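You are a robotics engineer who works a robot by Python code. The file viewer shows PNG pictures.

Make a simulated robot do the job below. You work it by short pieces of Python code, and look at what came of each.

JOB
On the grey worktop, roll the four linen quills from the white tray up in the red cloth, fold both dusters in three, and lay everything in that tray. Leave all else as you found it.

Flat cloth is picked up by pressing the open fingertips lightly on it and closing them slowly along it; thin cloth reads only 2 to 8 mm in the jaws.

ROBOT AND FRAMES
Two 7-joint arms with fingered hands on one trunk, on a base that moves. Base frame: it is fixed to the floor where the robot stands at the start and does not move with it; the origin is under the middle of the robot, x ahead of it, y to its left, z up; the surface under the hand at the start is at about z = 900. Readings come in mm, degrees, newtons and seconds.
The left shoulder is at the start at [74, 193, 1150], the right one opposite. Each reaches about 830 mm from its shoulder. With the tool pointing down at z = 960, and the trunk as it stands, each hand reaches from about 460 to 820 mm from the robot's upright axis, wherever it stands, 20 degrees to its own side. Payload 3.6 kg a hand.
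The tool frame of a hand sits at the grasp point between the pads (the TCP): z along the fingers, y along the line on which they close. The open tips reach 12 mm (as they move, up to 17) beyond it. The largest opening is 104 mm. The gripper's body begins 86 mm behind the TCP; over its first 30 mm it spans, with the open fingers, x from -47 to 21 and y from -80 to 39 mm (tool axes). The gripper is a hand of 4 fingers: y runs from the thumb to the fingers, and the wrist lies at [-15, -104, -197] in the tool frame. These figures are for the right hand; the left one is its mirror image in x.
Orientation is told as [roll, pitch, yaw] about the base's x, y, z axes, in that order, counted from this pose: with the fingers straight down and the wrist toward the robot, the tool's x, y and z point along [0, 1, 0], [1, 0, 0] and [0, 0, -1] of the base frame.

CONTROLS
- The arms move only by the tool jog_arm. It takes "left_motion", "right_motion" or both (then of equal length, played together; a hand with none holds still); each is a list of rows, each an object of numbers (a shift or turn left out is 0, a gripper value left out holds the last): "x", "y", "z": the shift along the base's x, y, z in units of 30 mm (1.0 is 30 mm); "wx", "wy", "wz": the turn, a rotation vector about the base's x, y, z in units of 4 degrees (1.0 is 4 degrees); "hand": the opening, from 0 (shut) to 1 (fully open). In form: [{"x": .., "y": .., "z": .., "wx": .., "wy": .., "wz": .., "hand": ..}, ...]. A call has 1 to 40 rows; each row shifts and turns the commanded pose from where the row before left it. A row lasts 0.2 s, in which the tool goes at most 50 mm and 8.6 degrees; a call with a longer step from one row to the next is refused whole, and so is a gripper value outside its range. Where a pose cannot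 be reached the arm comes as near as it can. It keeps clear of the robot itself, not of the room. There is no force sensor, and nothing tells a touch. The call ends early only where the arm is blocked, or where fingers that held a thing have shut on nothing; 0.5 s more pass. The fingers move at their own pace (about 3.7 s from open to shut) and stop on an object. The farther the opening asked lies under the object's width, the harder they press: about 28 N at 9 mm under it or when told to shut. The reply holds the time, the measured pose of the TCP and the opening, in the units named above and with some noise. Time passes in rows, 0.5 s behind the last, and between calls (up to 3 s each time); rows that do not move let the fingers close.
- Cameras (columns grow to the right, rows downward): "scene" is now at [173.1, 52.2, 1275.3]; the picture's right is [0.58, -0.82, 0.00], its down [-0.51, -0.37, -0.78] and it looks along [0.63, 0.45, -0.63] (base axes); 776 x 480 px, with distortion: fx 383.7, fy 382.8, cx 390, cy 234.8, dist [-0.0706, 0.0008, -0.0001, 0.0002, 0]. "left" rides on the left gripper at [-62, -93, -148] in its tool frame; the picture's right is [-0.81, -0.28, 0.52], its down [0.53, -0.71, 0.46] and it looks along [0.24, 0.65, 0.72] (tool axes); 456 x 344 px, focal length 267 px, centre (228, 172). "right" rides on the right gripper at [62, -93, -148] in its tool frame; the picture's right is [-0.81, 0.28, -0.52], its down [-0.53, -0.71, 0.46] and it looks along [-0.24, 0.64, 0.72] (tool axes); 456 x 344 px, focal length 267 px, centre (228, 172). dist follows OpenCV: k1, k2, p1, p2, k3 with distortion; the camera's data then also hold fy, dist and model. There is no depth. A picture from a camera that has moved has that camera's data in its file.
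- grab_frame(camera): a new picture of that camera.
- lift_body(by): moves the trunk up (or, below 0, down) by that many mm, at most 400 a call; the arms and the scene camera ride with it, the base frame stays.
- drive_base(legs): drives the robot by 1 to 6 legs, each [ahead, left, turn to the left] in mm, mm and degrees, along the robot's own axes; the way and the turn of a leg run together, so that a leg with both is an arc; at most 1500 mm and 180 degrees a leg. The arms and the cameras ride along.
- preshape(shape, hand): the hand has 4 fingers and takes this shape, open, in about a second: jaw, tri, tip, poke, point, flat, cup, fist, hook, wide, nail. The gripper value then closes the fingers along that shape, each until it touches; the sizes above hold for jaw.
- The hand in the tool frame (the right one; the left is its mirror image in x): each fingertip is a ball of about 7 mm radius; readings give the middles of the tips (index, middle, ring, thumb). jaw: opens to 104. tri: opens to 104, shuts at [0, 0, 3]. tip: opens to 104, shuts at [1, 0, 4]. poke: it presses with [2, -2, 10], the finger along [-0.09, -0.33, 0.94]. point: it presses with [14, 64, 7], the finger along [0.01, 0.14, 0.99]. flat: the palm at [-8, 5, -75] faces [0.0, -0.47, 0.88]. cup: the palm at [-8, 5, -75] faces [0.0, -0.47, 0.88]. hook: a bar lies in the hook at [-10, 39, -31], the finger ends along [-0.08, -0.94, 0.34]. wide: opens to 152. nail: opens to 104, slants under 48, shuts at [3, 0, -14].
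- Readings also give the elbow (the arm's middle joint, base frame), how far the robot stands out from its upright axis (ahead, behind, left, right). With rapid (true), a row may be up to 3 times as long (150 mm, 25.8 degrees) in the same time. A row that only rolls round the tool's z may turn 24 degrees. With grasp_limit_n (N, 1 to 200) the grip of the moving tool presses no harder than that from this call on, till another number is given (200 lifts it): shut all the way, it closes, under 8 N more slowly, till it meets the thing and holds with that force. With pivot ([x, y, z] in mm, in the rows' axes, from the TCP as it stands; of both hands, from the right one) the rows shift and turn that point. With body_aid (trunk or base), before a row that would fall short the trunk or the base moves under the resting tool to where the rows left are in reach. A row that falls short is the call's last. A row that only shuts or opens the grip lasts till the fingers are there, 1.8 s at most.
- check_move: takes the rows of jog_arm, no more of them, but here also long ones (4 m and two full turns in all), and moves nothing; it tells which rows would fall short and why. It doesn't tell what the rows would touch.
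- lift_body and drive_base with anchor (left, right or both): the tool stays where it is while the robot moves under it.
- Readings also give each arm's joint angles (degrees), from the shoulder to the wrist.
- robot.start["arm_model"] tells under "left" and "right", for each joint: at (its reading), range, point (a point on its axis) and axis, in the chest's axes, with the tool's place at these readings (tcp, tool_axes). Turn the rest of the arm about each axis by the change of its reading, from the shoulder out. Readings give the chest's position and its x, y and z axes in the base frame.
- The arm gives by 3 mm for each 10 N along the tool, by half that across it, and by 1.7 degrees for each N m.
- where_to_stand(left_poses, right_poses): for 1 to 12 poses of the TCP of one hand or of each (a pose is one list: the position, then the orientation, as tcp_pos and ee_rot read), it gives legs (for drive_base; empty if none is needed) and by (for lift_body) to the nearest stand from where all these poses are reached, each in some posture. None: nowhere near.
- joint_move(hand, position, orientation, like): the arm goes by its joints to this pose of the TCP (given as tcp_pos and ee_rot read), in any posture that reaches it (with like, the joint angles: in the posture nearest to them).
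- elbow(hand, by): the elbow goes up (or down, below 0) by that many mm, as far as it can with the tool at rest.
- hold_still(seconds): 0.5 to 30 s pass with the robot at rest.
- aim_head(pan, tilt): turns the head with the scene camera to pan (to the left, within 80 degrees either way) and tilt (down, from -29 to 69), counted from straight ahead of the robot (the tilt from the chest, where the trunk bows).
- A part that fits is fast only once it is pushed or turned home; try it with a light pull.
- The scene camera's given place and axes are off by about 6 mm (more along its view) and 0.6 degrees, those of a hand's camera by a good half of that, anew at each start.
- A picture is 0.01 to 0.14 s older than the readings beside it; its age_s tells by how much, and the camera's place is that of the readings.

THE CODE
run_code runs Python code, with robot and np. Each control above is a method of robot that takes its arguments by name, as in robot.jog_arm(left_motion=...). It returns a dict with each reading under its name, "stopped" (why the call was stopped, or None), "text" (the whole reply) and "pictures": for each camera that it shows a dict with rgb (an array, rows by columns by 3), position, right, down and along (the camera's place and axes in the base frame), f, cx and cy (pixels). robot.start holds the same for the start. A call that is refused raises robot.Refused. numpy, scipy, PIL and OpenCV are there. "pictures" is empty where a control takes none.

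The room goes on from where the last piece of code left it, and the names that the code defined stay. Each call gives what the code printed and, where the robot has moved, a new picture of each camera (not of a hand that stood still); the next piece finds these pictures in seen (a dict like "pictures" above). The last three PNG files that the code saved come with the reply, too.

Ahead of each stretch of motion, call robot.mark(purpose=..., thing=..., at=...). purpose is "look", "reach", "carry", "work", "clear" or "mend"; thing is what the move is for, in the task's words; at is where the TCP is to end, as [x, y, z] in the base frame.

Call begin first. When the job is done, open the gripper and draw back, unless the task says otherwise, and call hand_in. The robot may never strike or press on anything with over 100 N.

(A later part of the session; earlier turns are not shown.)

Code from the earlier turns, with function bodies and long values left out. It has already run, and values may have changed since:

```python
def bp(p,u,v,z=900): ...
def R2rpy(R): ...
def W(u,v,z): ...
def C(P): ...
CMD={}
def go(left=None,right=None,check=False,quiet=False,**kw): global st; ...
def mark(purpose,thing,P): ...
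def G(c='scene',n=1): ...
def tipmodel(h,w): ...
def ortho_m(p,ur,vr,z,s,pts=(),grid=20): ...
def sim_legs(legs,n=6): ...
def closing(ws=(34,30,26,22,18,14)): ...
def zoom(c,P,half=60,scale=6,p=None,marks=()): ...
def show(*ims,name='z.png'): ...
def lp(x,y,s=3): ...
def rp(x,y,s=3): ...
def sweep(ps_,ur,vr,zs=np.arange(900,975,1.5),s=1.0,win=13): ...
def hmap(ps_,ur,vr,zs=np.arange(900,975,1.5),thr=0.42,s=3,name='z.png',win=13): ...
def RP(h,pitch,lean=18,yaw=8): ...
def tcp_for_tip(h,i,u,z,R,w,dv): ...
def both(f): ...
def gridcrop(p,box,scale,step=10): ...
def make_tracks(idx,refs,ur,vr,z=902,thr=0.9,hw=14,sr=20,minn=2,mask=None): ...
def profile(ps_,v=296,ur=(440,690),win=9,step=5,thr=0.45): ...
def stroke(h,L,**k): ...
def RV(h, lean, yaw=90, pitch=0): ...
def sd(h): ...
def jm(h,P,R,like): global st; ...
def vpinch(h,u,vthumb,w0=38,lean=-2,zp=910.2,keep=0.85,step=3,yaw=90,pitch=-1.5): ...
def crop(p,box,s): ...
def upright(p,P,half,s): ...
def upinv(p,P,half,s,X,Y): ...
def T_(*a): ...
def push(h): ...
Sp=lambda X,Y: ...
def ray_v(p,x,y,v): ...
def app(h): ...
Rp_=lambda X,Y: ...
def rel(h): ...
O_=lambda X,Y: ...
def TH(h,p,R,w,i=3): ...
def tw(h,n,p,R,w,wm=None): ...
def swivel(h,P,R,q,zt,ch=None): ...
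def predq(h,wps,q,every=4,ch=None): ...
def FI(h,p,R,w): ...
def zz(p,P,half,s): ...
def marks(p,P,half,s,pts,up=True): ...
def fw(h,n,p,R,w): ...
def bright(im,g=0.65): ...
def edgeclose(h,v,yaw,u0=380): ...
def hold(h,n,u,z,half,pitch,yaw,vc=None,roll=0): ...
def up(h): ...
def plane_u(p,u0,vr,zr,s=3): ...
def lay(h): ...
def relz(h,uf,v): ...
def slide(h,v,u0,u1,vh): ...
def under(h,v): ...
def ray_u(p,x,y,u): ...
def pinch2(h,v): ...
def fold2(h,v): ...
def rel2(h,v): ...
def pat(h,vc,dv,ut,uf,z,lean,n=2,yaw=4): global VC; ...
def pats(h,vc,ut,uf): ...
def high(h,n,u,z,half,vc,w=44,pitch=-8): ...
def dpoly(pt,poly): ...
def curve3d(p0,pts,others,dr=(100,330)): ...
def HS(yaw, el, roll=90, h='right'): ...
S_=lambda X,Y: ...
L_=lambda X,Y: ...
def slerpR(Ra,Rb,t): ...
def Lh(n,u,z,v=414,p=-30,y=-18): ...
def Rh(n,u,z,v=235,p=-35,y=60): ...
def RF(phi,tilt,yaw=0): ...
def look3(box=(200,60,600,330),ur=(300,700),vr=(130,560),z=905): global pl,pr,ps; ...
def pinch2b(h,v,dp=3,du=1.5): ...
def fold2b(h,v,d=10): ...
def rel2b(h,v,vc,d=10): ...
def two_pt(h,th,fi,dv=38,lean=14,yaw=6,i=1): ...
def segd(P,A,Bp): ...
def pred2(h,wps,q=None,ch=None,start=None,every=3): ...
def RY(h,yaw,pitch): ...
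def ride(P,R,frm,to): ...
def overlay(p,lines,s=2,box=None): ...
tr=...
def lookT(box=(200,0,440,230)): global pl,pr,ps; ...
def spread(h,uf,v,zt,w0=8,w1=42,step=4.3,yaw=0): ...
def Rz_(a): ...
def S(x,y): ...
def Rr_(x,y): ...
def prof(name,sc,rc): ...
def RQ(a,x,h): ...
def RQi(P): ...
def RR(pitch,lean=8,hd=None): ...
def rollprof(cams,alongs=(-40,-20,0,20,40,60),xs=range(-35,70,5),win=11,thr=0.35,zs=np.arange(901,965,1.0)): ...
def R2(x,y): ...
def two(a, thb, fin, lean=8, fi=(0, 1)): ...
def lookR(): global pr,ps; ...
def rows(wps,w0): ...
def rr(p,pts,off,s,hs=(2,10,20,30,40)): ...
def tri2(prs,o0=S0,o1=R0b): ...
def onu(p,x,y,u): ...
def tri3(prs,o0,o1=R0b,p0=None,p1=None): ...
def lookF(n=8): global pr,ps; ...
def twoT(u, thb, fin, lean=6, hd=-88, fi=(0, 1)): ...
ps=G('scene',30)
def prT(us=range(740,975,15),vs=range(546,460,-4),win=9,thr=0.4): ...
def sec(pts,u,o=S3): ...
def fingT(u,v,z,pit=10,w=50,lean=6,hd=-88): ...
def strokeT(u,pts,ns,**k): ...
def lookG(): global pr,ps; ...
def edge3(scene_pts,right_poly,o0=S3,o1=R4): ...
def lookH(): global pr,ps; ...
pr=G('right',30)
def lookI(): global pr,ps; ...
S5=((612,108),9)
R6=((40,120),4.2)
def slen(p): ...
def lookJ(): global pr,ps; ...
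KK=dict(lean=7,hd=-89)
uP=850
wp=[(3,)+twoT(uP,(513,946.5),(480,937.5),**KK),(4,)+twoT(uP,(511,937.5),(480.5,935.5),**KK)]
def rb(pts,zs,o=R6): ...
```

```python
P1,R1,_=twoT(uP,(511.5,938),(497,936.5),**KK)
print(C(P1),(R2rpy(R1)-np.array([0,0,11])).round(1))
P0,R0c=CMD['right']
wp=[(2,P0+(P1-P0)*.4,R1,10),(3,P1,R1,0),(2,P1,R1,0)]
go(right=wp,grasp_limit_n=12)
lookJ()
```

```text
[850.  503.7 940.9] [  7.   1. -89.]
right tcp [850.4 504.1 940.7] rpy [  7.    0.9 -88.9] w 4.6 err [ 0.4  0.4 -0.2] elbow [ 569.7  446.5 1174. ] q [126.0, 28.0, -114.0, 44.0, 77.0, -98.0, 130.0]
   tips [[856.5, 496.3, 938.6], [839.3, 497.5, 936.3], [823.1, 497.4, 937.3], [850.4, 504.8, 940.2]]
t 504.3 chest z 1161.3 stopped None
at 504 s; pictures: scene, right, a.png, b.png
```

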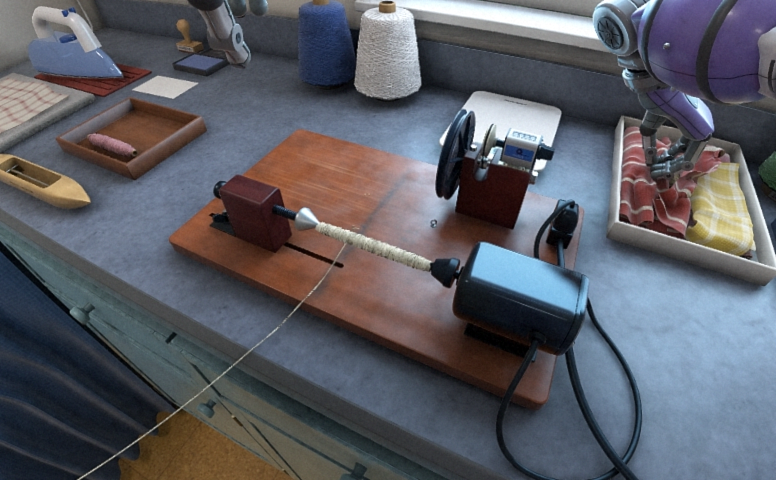

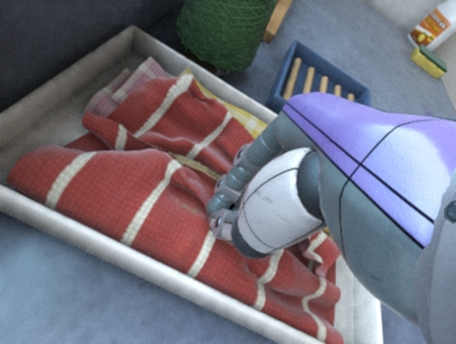

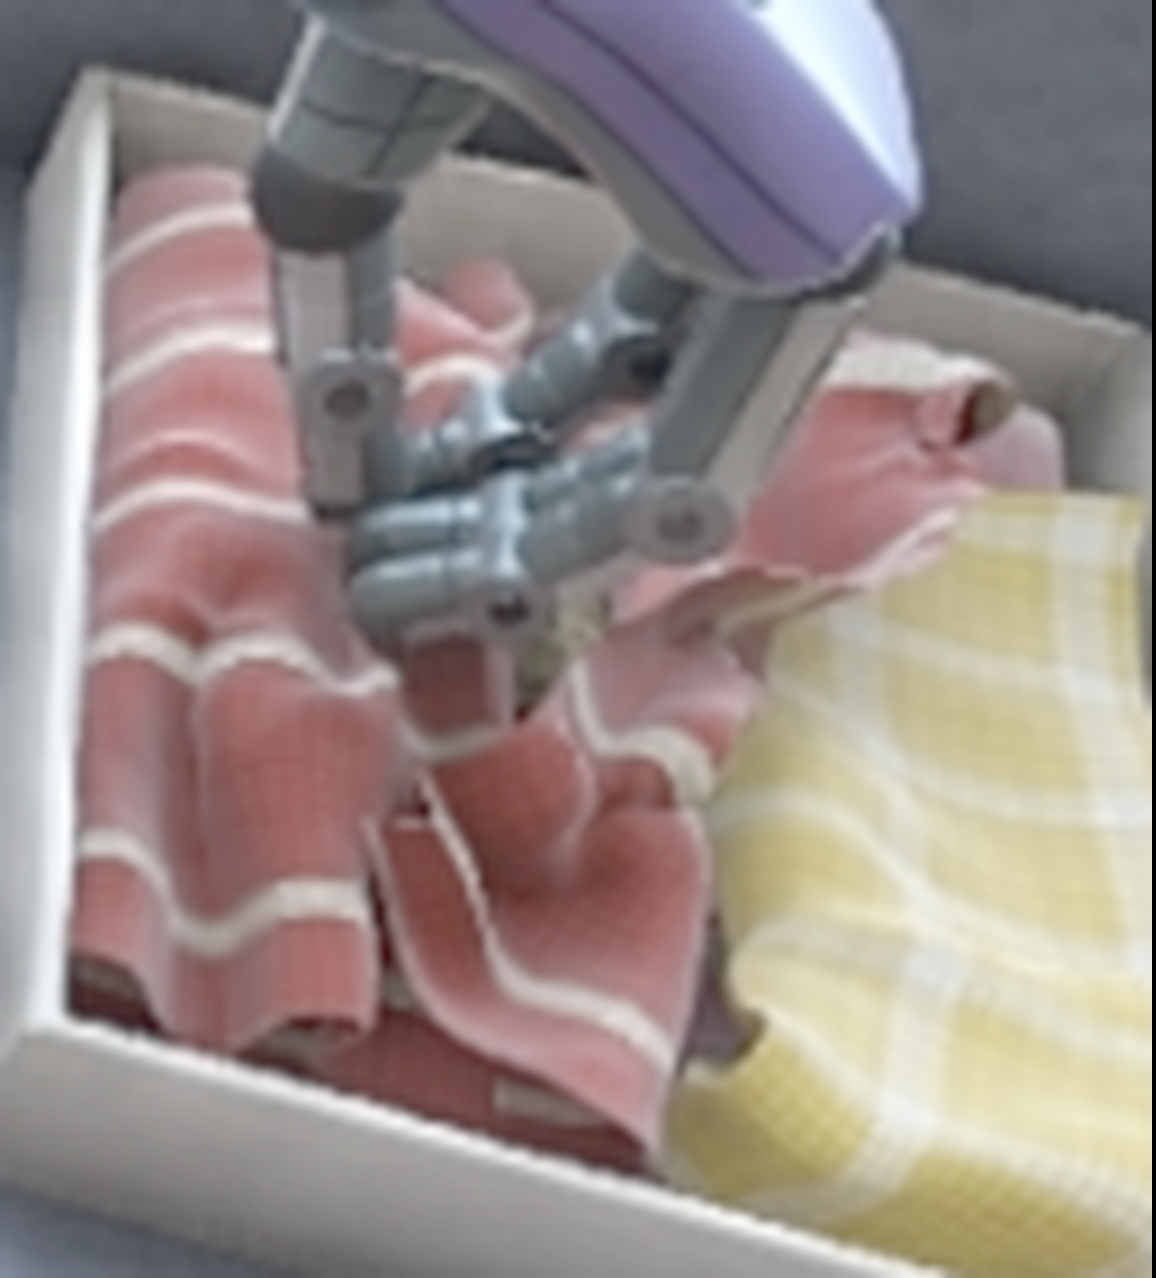

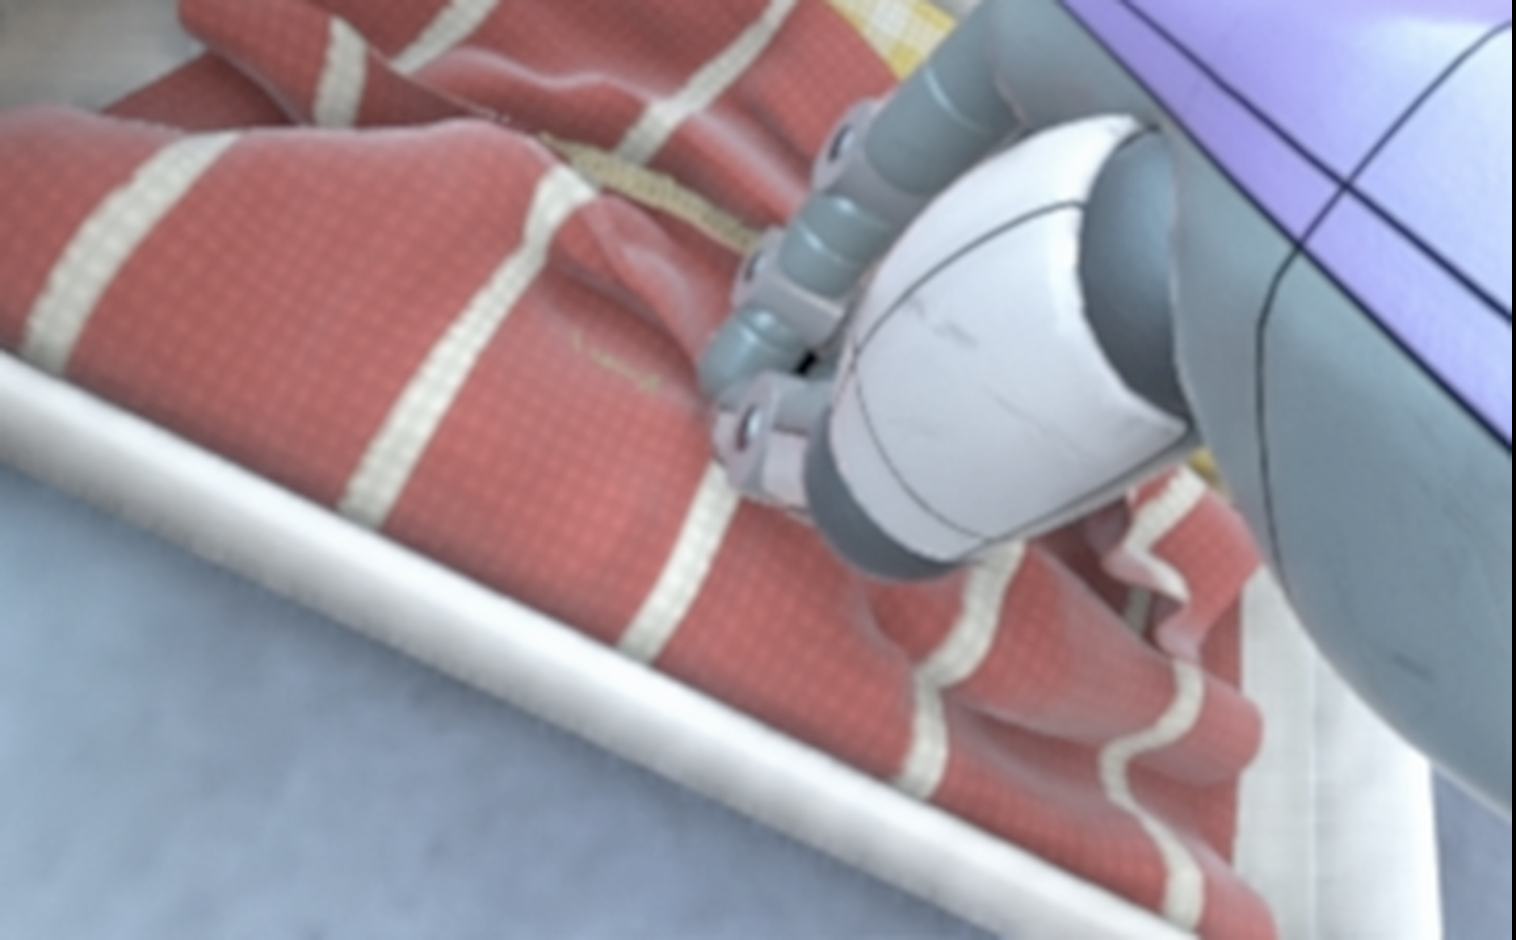

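```python
rb([(575,342),(655,383)],(926,931,936))
P2=W(850,508,970)
mark('mend','red cloth roll',P2)
go(right=[(3,W(850,505,951),R1,0),(4,P2,RR(-4,7,-89),0)])
lookJ()
```

```text
926 [[884.1, 500.3], [868.9, 499.9]]
931 [[884.2, 503.1], [869.6, 502.7]]
936 [[884.5, 505.9], [870.2, 505.6]]
right tcp [850.1 509.3 970.3] rpy [  7.1  -3.6 -88.8] w 0.0 err [0.1 1.3 0.3] elbow [ 567.6  467.3 1183. ] q [128.0, 24.0, -114.0, 40.0, 75.0, -103.0, 128.0]
   tips [[857.2, 505.2, 967.8], [839.6, 505.4, 965.8], [822.3, 504.6, 966.5], [849.8, 512.1, 968.7]]
t 506.0 chest z 1161.3 stopped stopped in row 7 (right hand): the held thing left the tool; the commanded pose is now the measured one
STOPPED stopped in row 7 (right hand): the held thing left the tool; the commanded pose is now the measured one
at 506 s; pictures: scene, right, a.png, b.png
```

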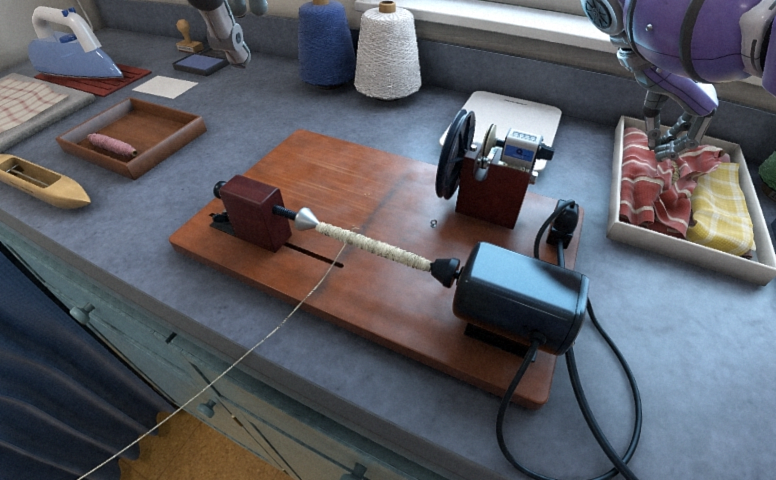

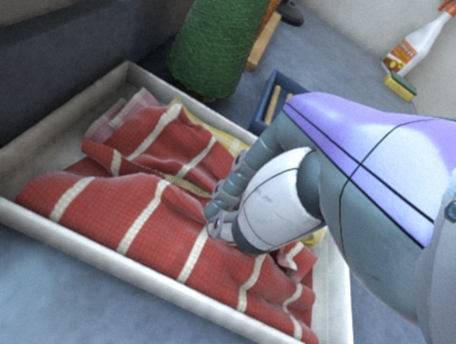

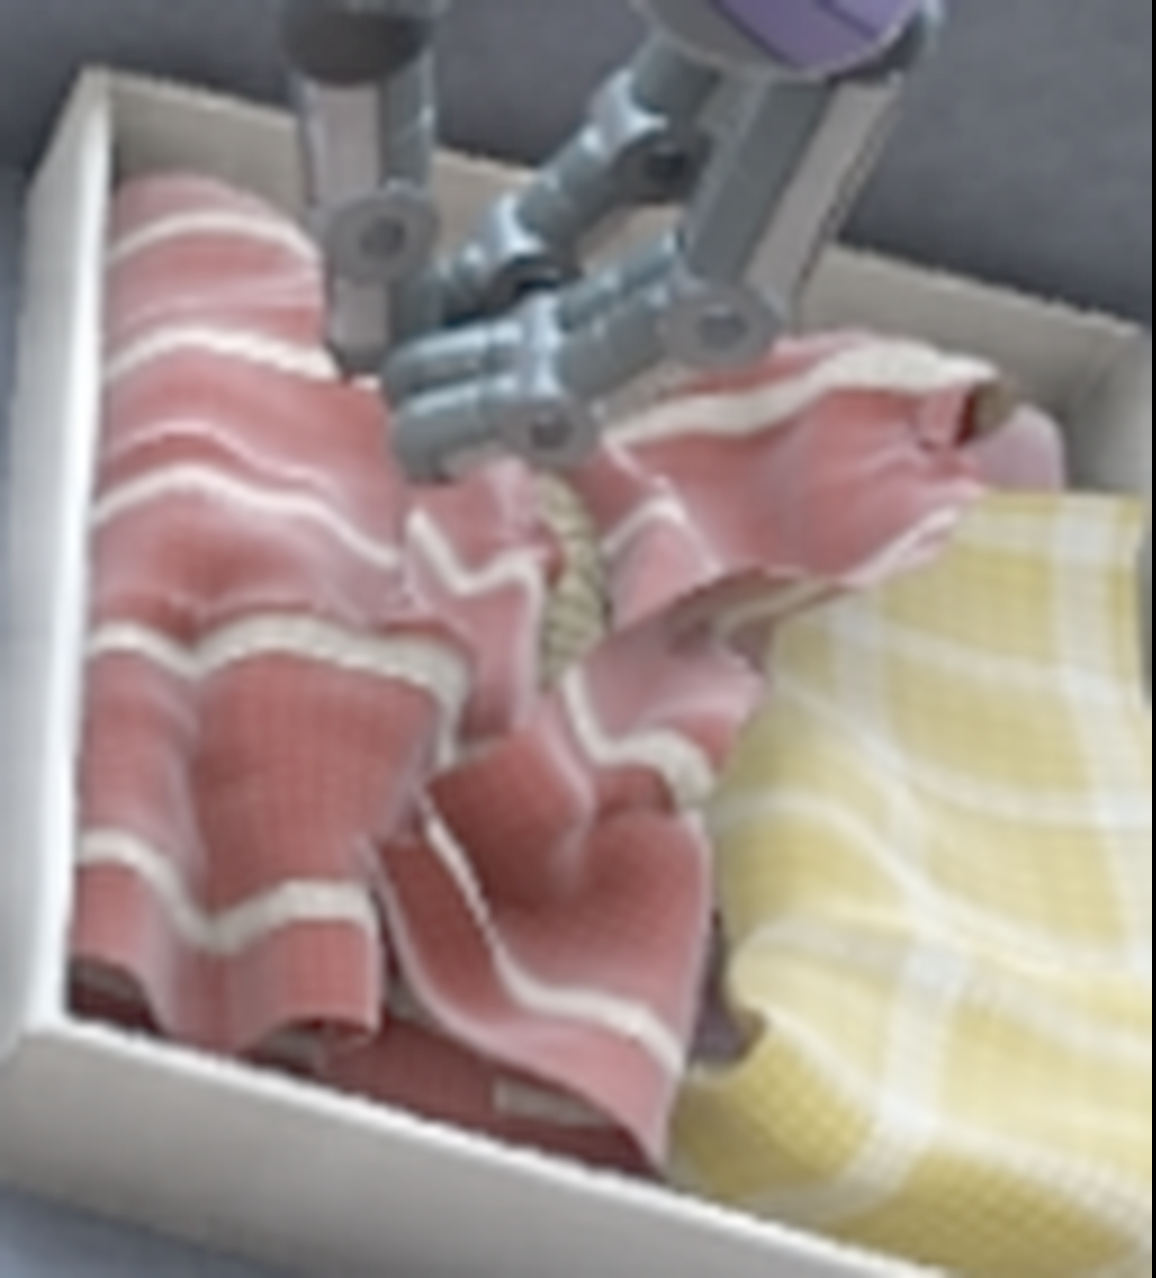

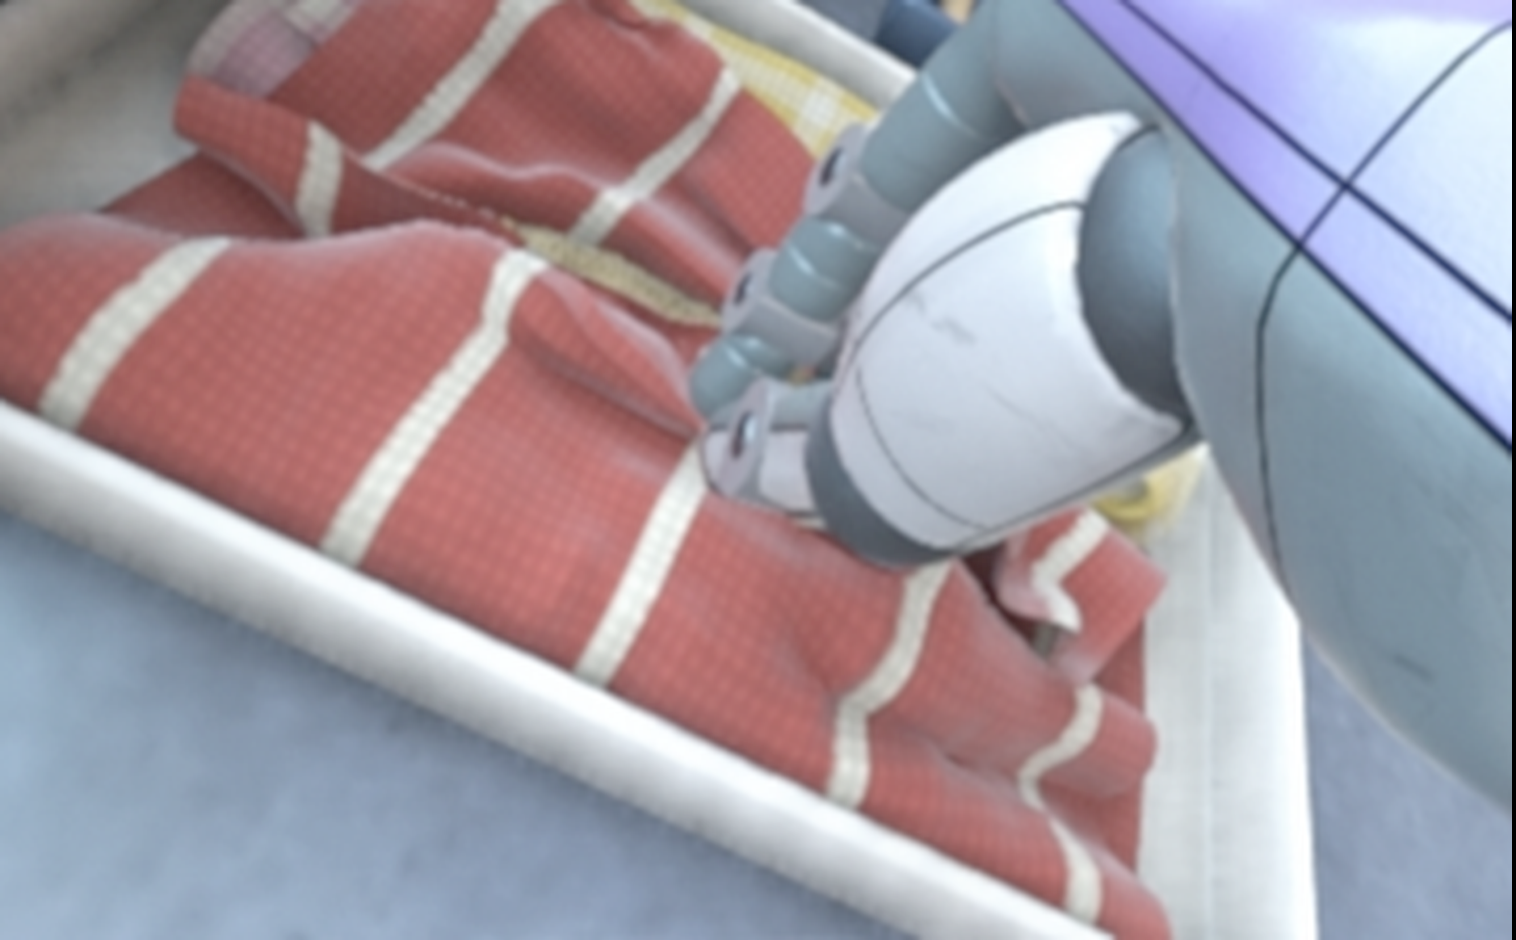

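```python
ps=G('scene',30)
show(bright(np.array(crop(ps,(640,145,700,210),17)),0.7),name='a.png')
show(np.array(crop(pr,(120,150,250,250),10)),name='b.png')
a=sec([(100,520),(185,480),(300,500),(390,565),(410,520),(460,585),(525,560)],851,S5);print(a,slen(a))
a=sec([(85,645),(125,635),(195,665),(300,630),(450,680),(445,760),(480,755),(520,735)],803,S5);print(a,slen(a))
a=sec([(105,375),(200,335),(330,370)],899,S5);print(a,slen(a))
print('quill',sec([(555,475),(600,560),(605,610),(560,680)],870,S5))
rb([(505,215),(600,248),(690,292),(720,325),(640,310),(560,270)],(918,926,934))
tri3([((185,480),(630,600)),((200,335),(400,450)),((195,665),(855,705)),((450,680),(940,575)),((670,505),(610,205))],S5,R6)
```

```text
[[539, 923], [530, 934], [512, 936], [495, 929], [496, 938], [484, 928], [477, 936]] 86.01424729336235
[[542, 929], [537, 933], [526, 931], [515, 942], [492, 940], [486, 926], [482, 929], [479, 934]] 82.28910417883935
[[540, 923], [528, 935], [506, 935]] 38.970562748477136
quill [[474, 942], [460, 929], [456, 920], [456, 905]]
918 [[909.0, 458.1], [887.7, 453.2], [865.2, 451.7], [855.9, 455.9], [873.5, 462.9], [892.8, 463.9]]
926 [[908.2, 464.2], [887.7, 459.7], [866.2, 458.2], [857.2, 462.2], [874.2, 469.0], [892.7, 469.9]]
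934 [[907.3, 470.5], [887.8, 466.2], [867.1, 464.8], [858.6, 468.6], [874.8, 475.1], [892.5, 475.9]]
(185, 480) [854.  529.1 932.6] 0.1
(200, 335) [899.9 526.8 935.3] 3.0
(195, 665) [807.1 525.2 928. ] 0.5
(450, 680) [800.5 495.7 939.5] 7.5
(670, 505) [890.6 449.6 930. ] 2.4
at 506 s; pictures: a.png, b.png
```

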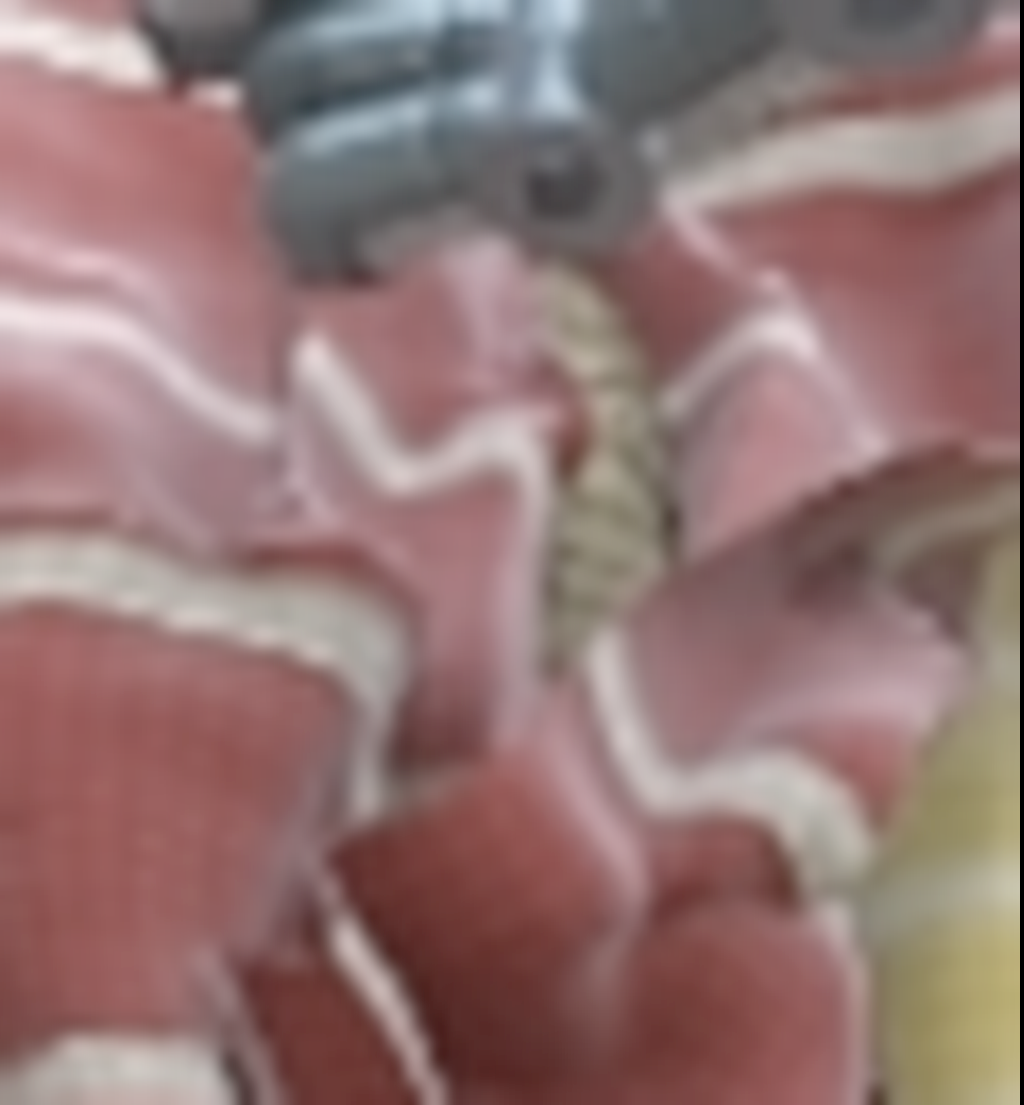

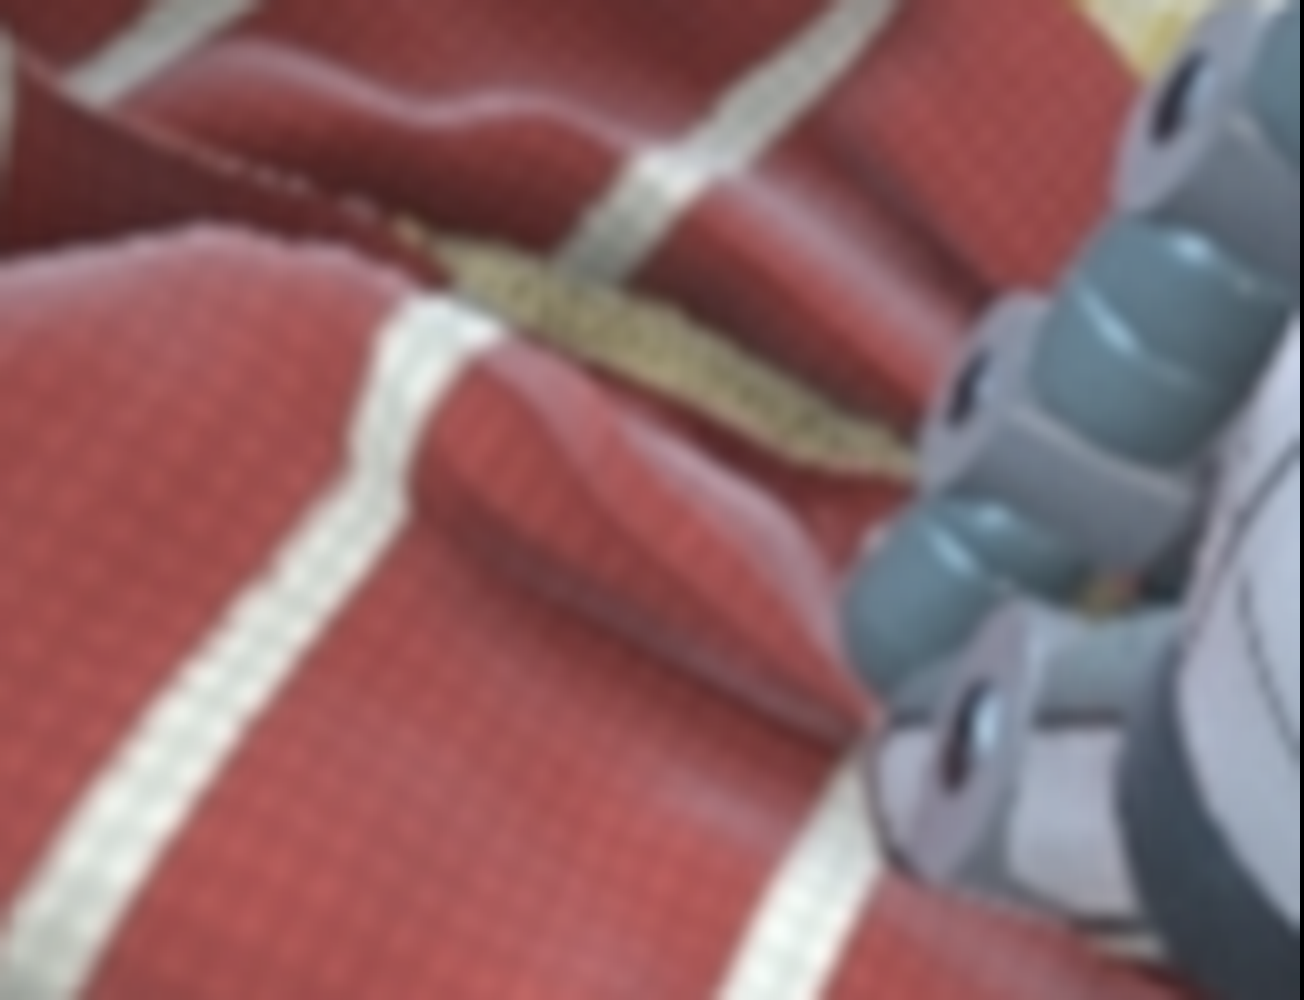

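```python
S6=((640,145),17);R7=((120,150),10)
tri3([((555,265),(410,230)),((670,410),(590,275)),((775,320),(680,170)),((580,400),(800,460)),((590,440),(830,465))],S6,R7)
for u in (850,860,870,880,890,900,908):
    print(u,'edge',sec([(545,450),(585,410),(548,365),(540,290)],u,S6),'tip',sec([(555,265)],u,S6),'Bsil',sec([(640,370),(665,480)],u,S6))
rb([(410,230),(600,370),(700,420),(800,460),(910,478)],(918,924,930,936,942),R7)
print(C(ps['position']),C(pr['position']))
```

```text
(555, 265) [907.  463.5 922.2] 1.3
(670, 410) [891.5 453.8 918.7] 1.0
(775, 320) [889.  450.2 932.1] 1.1
(580, 400) [867.7 469.  930.2] 2.2
(590, 440) [864.9 467.1 928.5] 1.4
850 edge [[474, 935], [473, 940], [478, 943], [481, 950]] tip [[481, 952]] Bsil [[471, 945], [464, 936]]
860 edge [[471, 930], [470, 934], [474, 938], [478, 944]] tip [[478, 947]] Bsil [[468, 940], [461, 930]]
870 edge [[468, 924], [467, 929], [471, 932], [475, 939]] tip [[475, 942]] Bsil [[464, 934], [458, 924]]
880 edge [[465, 918], [464, 923], [468, 927], [472, 934]] tip [[472, 936]] Bsil [[461, 928], [454, 919]]
890 edge [[462, 913], [460, 918], [465, 921], [469, 928]] tip [[469, 931]] Bsil [[458, 923], [451, 913]]
900 edge [[458, 907], [457, 912], [462, 916], [466, 923]] tip [[466, 926]] Bsil [[455, 918], [448, 907]]
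908 edge [[456, 902], [455, 908], [460, 911], [464, 918]] tip [[464, 921]] Bsil [[452, 913], [445, 903]]
918 [[907.5, 459.4], [886.3, 463.0], [876.2, 462.5], [866.3, 461.0], [856.0, 456.5]]
924 [[906.9, 464.1], [886.5, 467.5], [876.6, 467.0], [867.0, 465.5], [857.1, 461.3]]
930 [[906.4, 468.8], [886.6, 472.0], [877.0, 471.6], [867.7, 470.2], [858.1, 466.0]]
936 [[905.9, 473.4], [886.6, 476.6], [877.4, 476.1], [868.4, 474.8], [859.1, 470.8]]
942 [[905.2, 478.1], [886.7, 481.1], [877.8, 480.7], [869.0, 479.4], [860.1, 475.5]]
[ 276.7  654.4 1259.9] [ 889.3  612.7 1115.5]
at 506 s; pictures: none, as the robot has not moved
```

```python
KK=dict(lean=8,hd=-89)
uP=862
wp=[(8,)+twoT(uP,(538,963),(458,960),**KK),(5,)+twoT(uP,(537,942),(451,938),**KK),(3,)+twoT(uP,(529,937.5),(451,936),**KK),(5,)+twoT(uP,(508,937),(452,935.5),**KK),(5,)+twoT(uP,(490,937),(453,935.5),**KK)]
for n,P,R,w in wp: print(C(P),(R2rpy(R)-np.array([0,0,11])).round(1),round(w,1),C(P+tipmodel('right',w)@R.T).tolist())
mark('mend','red cloth roll',wp[-1][1])
r_=rows(wp,0)
r_=[(n,P,R,max(w,66) if i<8 else w) for i,(n,P,R,w) in enumerate(r_)]
r_=r_[:8]+[(4,)+r_[7][1:]]+r_[8:]
go(right=r_,check=True)
```

```text
[862.  497.6 964.8] [  8.    0.3 -89. ] 66.6 [[869.2, 458.7, 961.3], [852.5, 457.3, 958.7], [835.8, 456.0, 960.8], [862.0, 538.0, 963.0]]
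[862.  493.6 943.2] [  8.    0.9 -89. ] 72.6 [[869.3, 451.7, 939.3], [852.5, 450.3, 936.7], [835.7, 449.0, 938.6], [862.0, 537.0, 942.0]]
[862.  489.7 940.1] [  8.   -0.8 -89. ] 64.5 [[869.2, 451.7, 937.3], [852.5, 450.3, 934.7], [835.9, 449.0, 936.9], [862.0, 529.0, 937.5]]
[862.  479.7 940.1] [  8.   -1.2 -89. ] 42.5 [[868.9, 452.4, 936.8], [852.4, 451.6, 934.2], [836.2, 449.9, 937.2], [862.2, 508.0, 937.0]]
[862.  471.1 940. ] [  8.   -0.8 -89. ] 22.8 [[868.8, 453.3, 936.7], [852.1, 452.7, 934.3], [835.9, 451.2, 936.7], [862.2, 490.0, 937.0]]
CHECK: every row is in reach
at 506 s; pictures: scene
```

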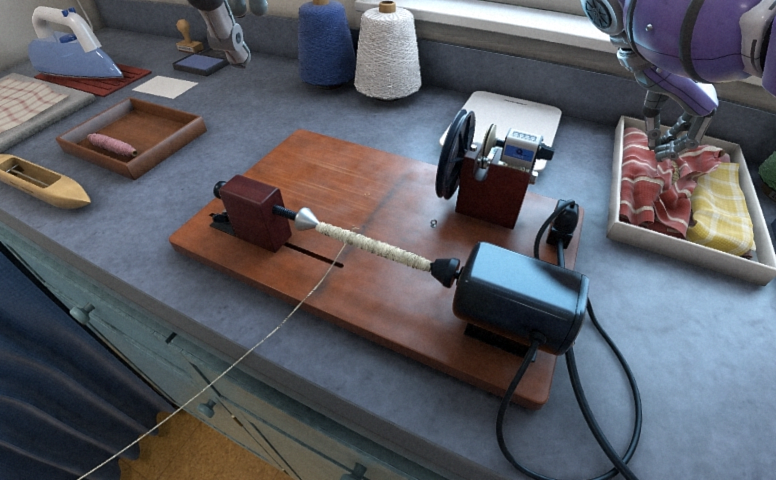

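```python
wp=[(10,)+twoT(uP,(538,958),(459,956),**KK),(4,)+twoT(uP,(537,942),(454,939.5),**KK),(3,)+twoT(uP,(529,937.5),(452,936),**KK),(5,)+twoT(uP,(508,937),(452,935.5),**KK)]
r_=rows(wp,0)
r_=[(n,P,R,max(w,66) if i<10 else w) for i,(n,P,R,w) in enumerate(r_)]
go(right=r_,grasp_limit_n=6)
lookJ()
```

```text
right tcp [861.8 479.8 939.7] rpy [  8.2  -1.2 -88.9] w 35.0 err [-0.2  0.1 -0.4] elbow [ 570.5  440.2 1169. ] q [125.0, 29.0, -113.0, 42.0, 73.0, -98.0, 128.0]
   tips [[868.9, 456.8, 937.1], [851.9, 453.3, 935.2], [835.3, 456.7, 936.4], [861.6, 501.4, 936.4]]
t 510.9 chest z 1161.3 stopped None
at 511 s; pictures: scene, right, a.png, b.png
```

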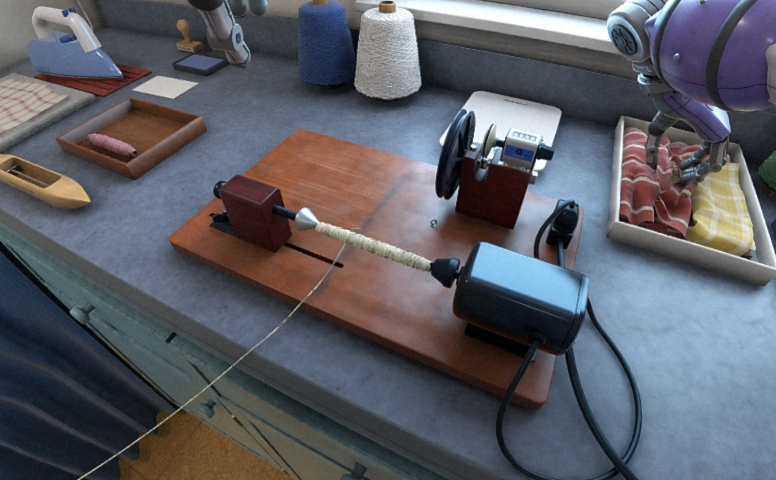

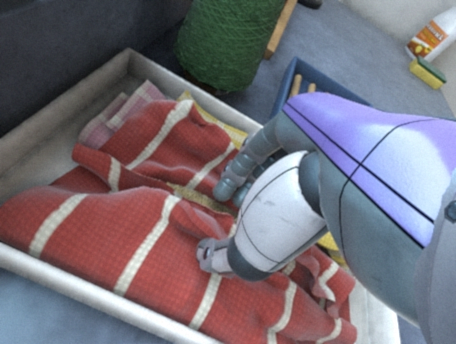

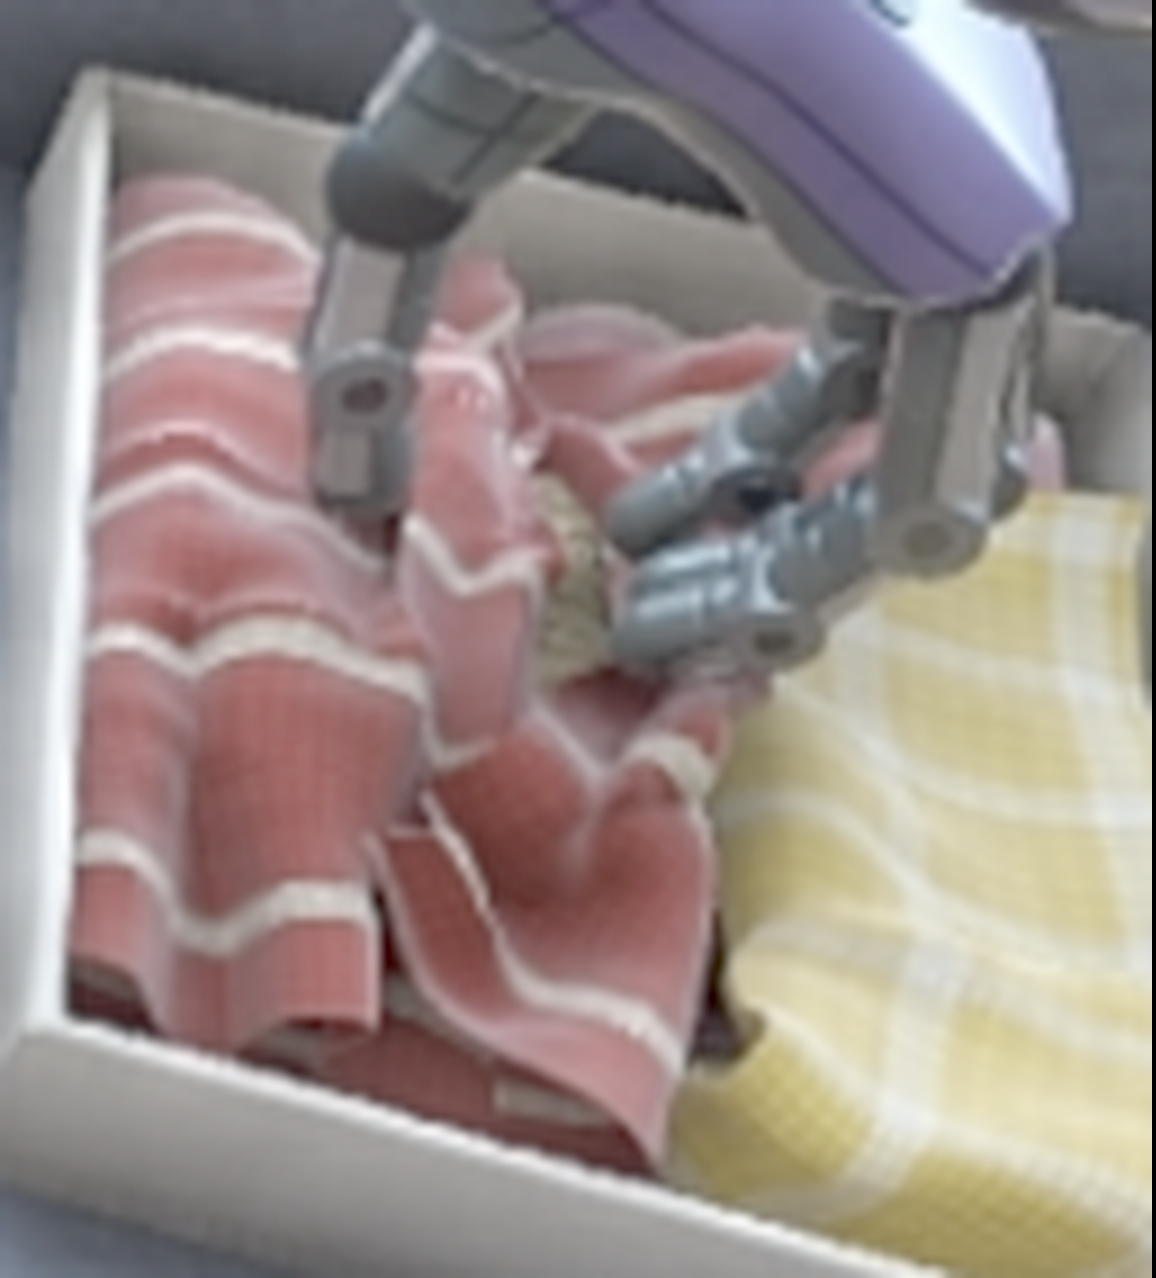

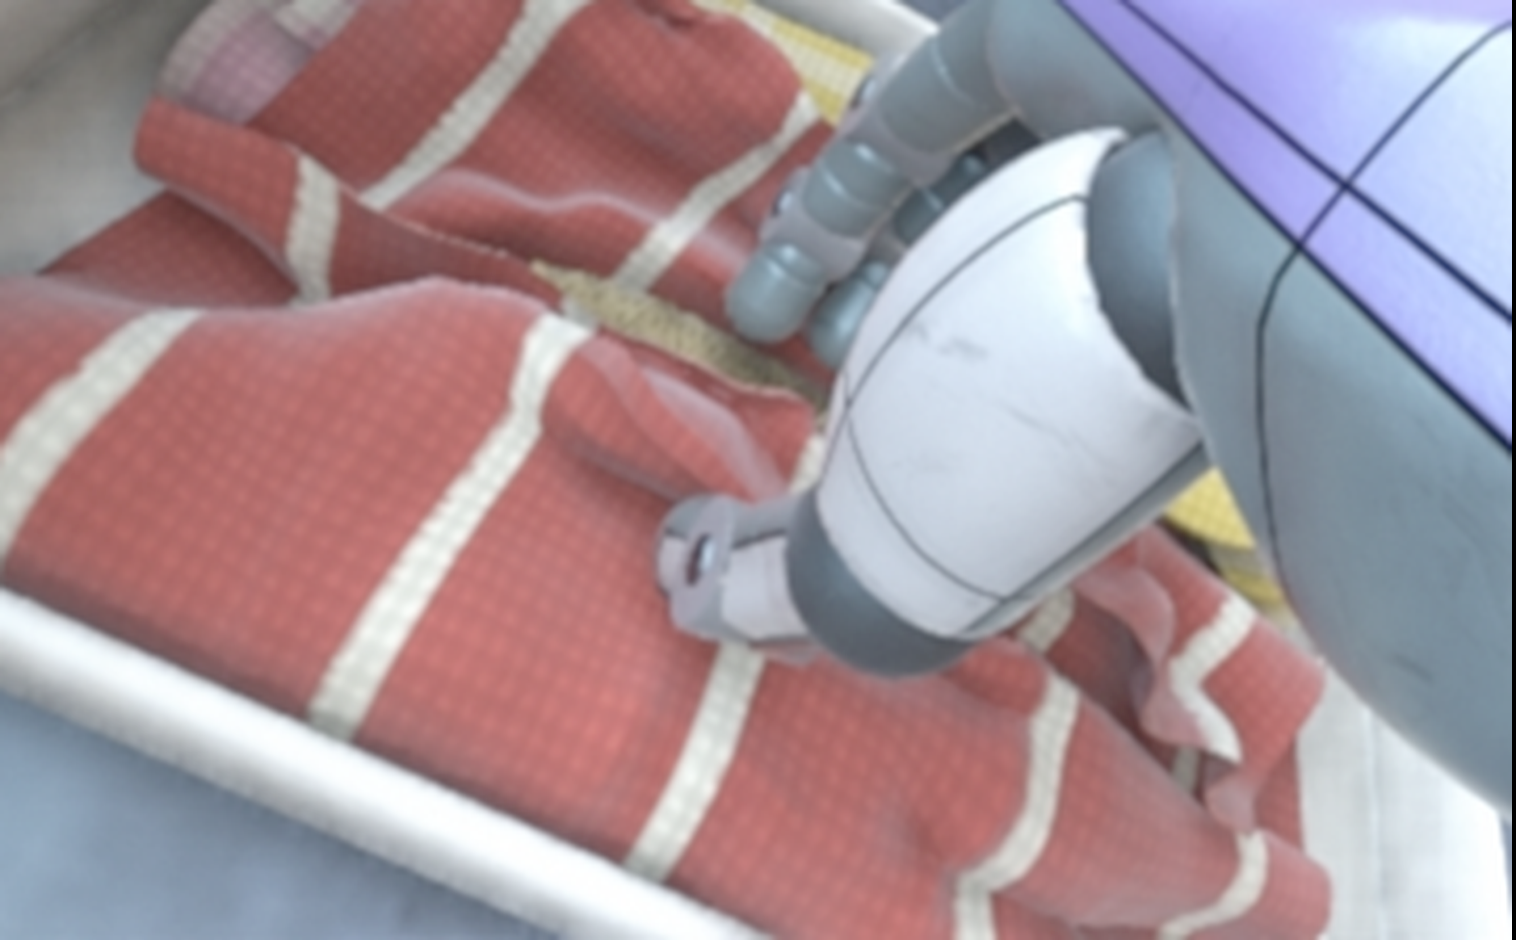

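```python
wp=[(3,)+twoT(uP,(496,935.5),(452,936),**KK),(5,)+twoT(uP,(483,935.8),(450,937),**KK)]
for n,P,R,w in wp: print(C(P),(R2rpy(R)-np.array([0,0,11])).round(1),round(w,1))
go(right=rows(wp,36))
lookJ()
```

```text
[862.  473.8 939.6] [  8.   -3.6 -89. ] 30.0
[862.  466.4 940.2] [  8.   -5.4 -89. ] 18.6
right tcp [861.6 466.1 939.9] rpy [  8.   -5.3 -88.9] w 19.1 err [-0.4 -0.3 -0.3] elbow [ 570.9  442.2 1166. ] q [125.0, 29.0, -114.0, 42.0, 71.0, -99.0, 128.0]
   tips [[867.7, 453.0, 939.8], [851.3, 448.2, 937.2], [834.9, 451.6, 937.0], [862.5, 475.7, 937.6]]
t 513.1 chest z 1161.3 stopped None
at 513 s; pictures: scene, right, a.png, b.png
```

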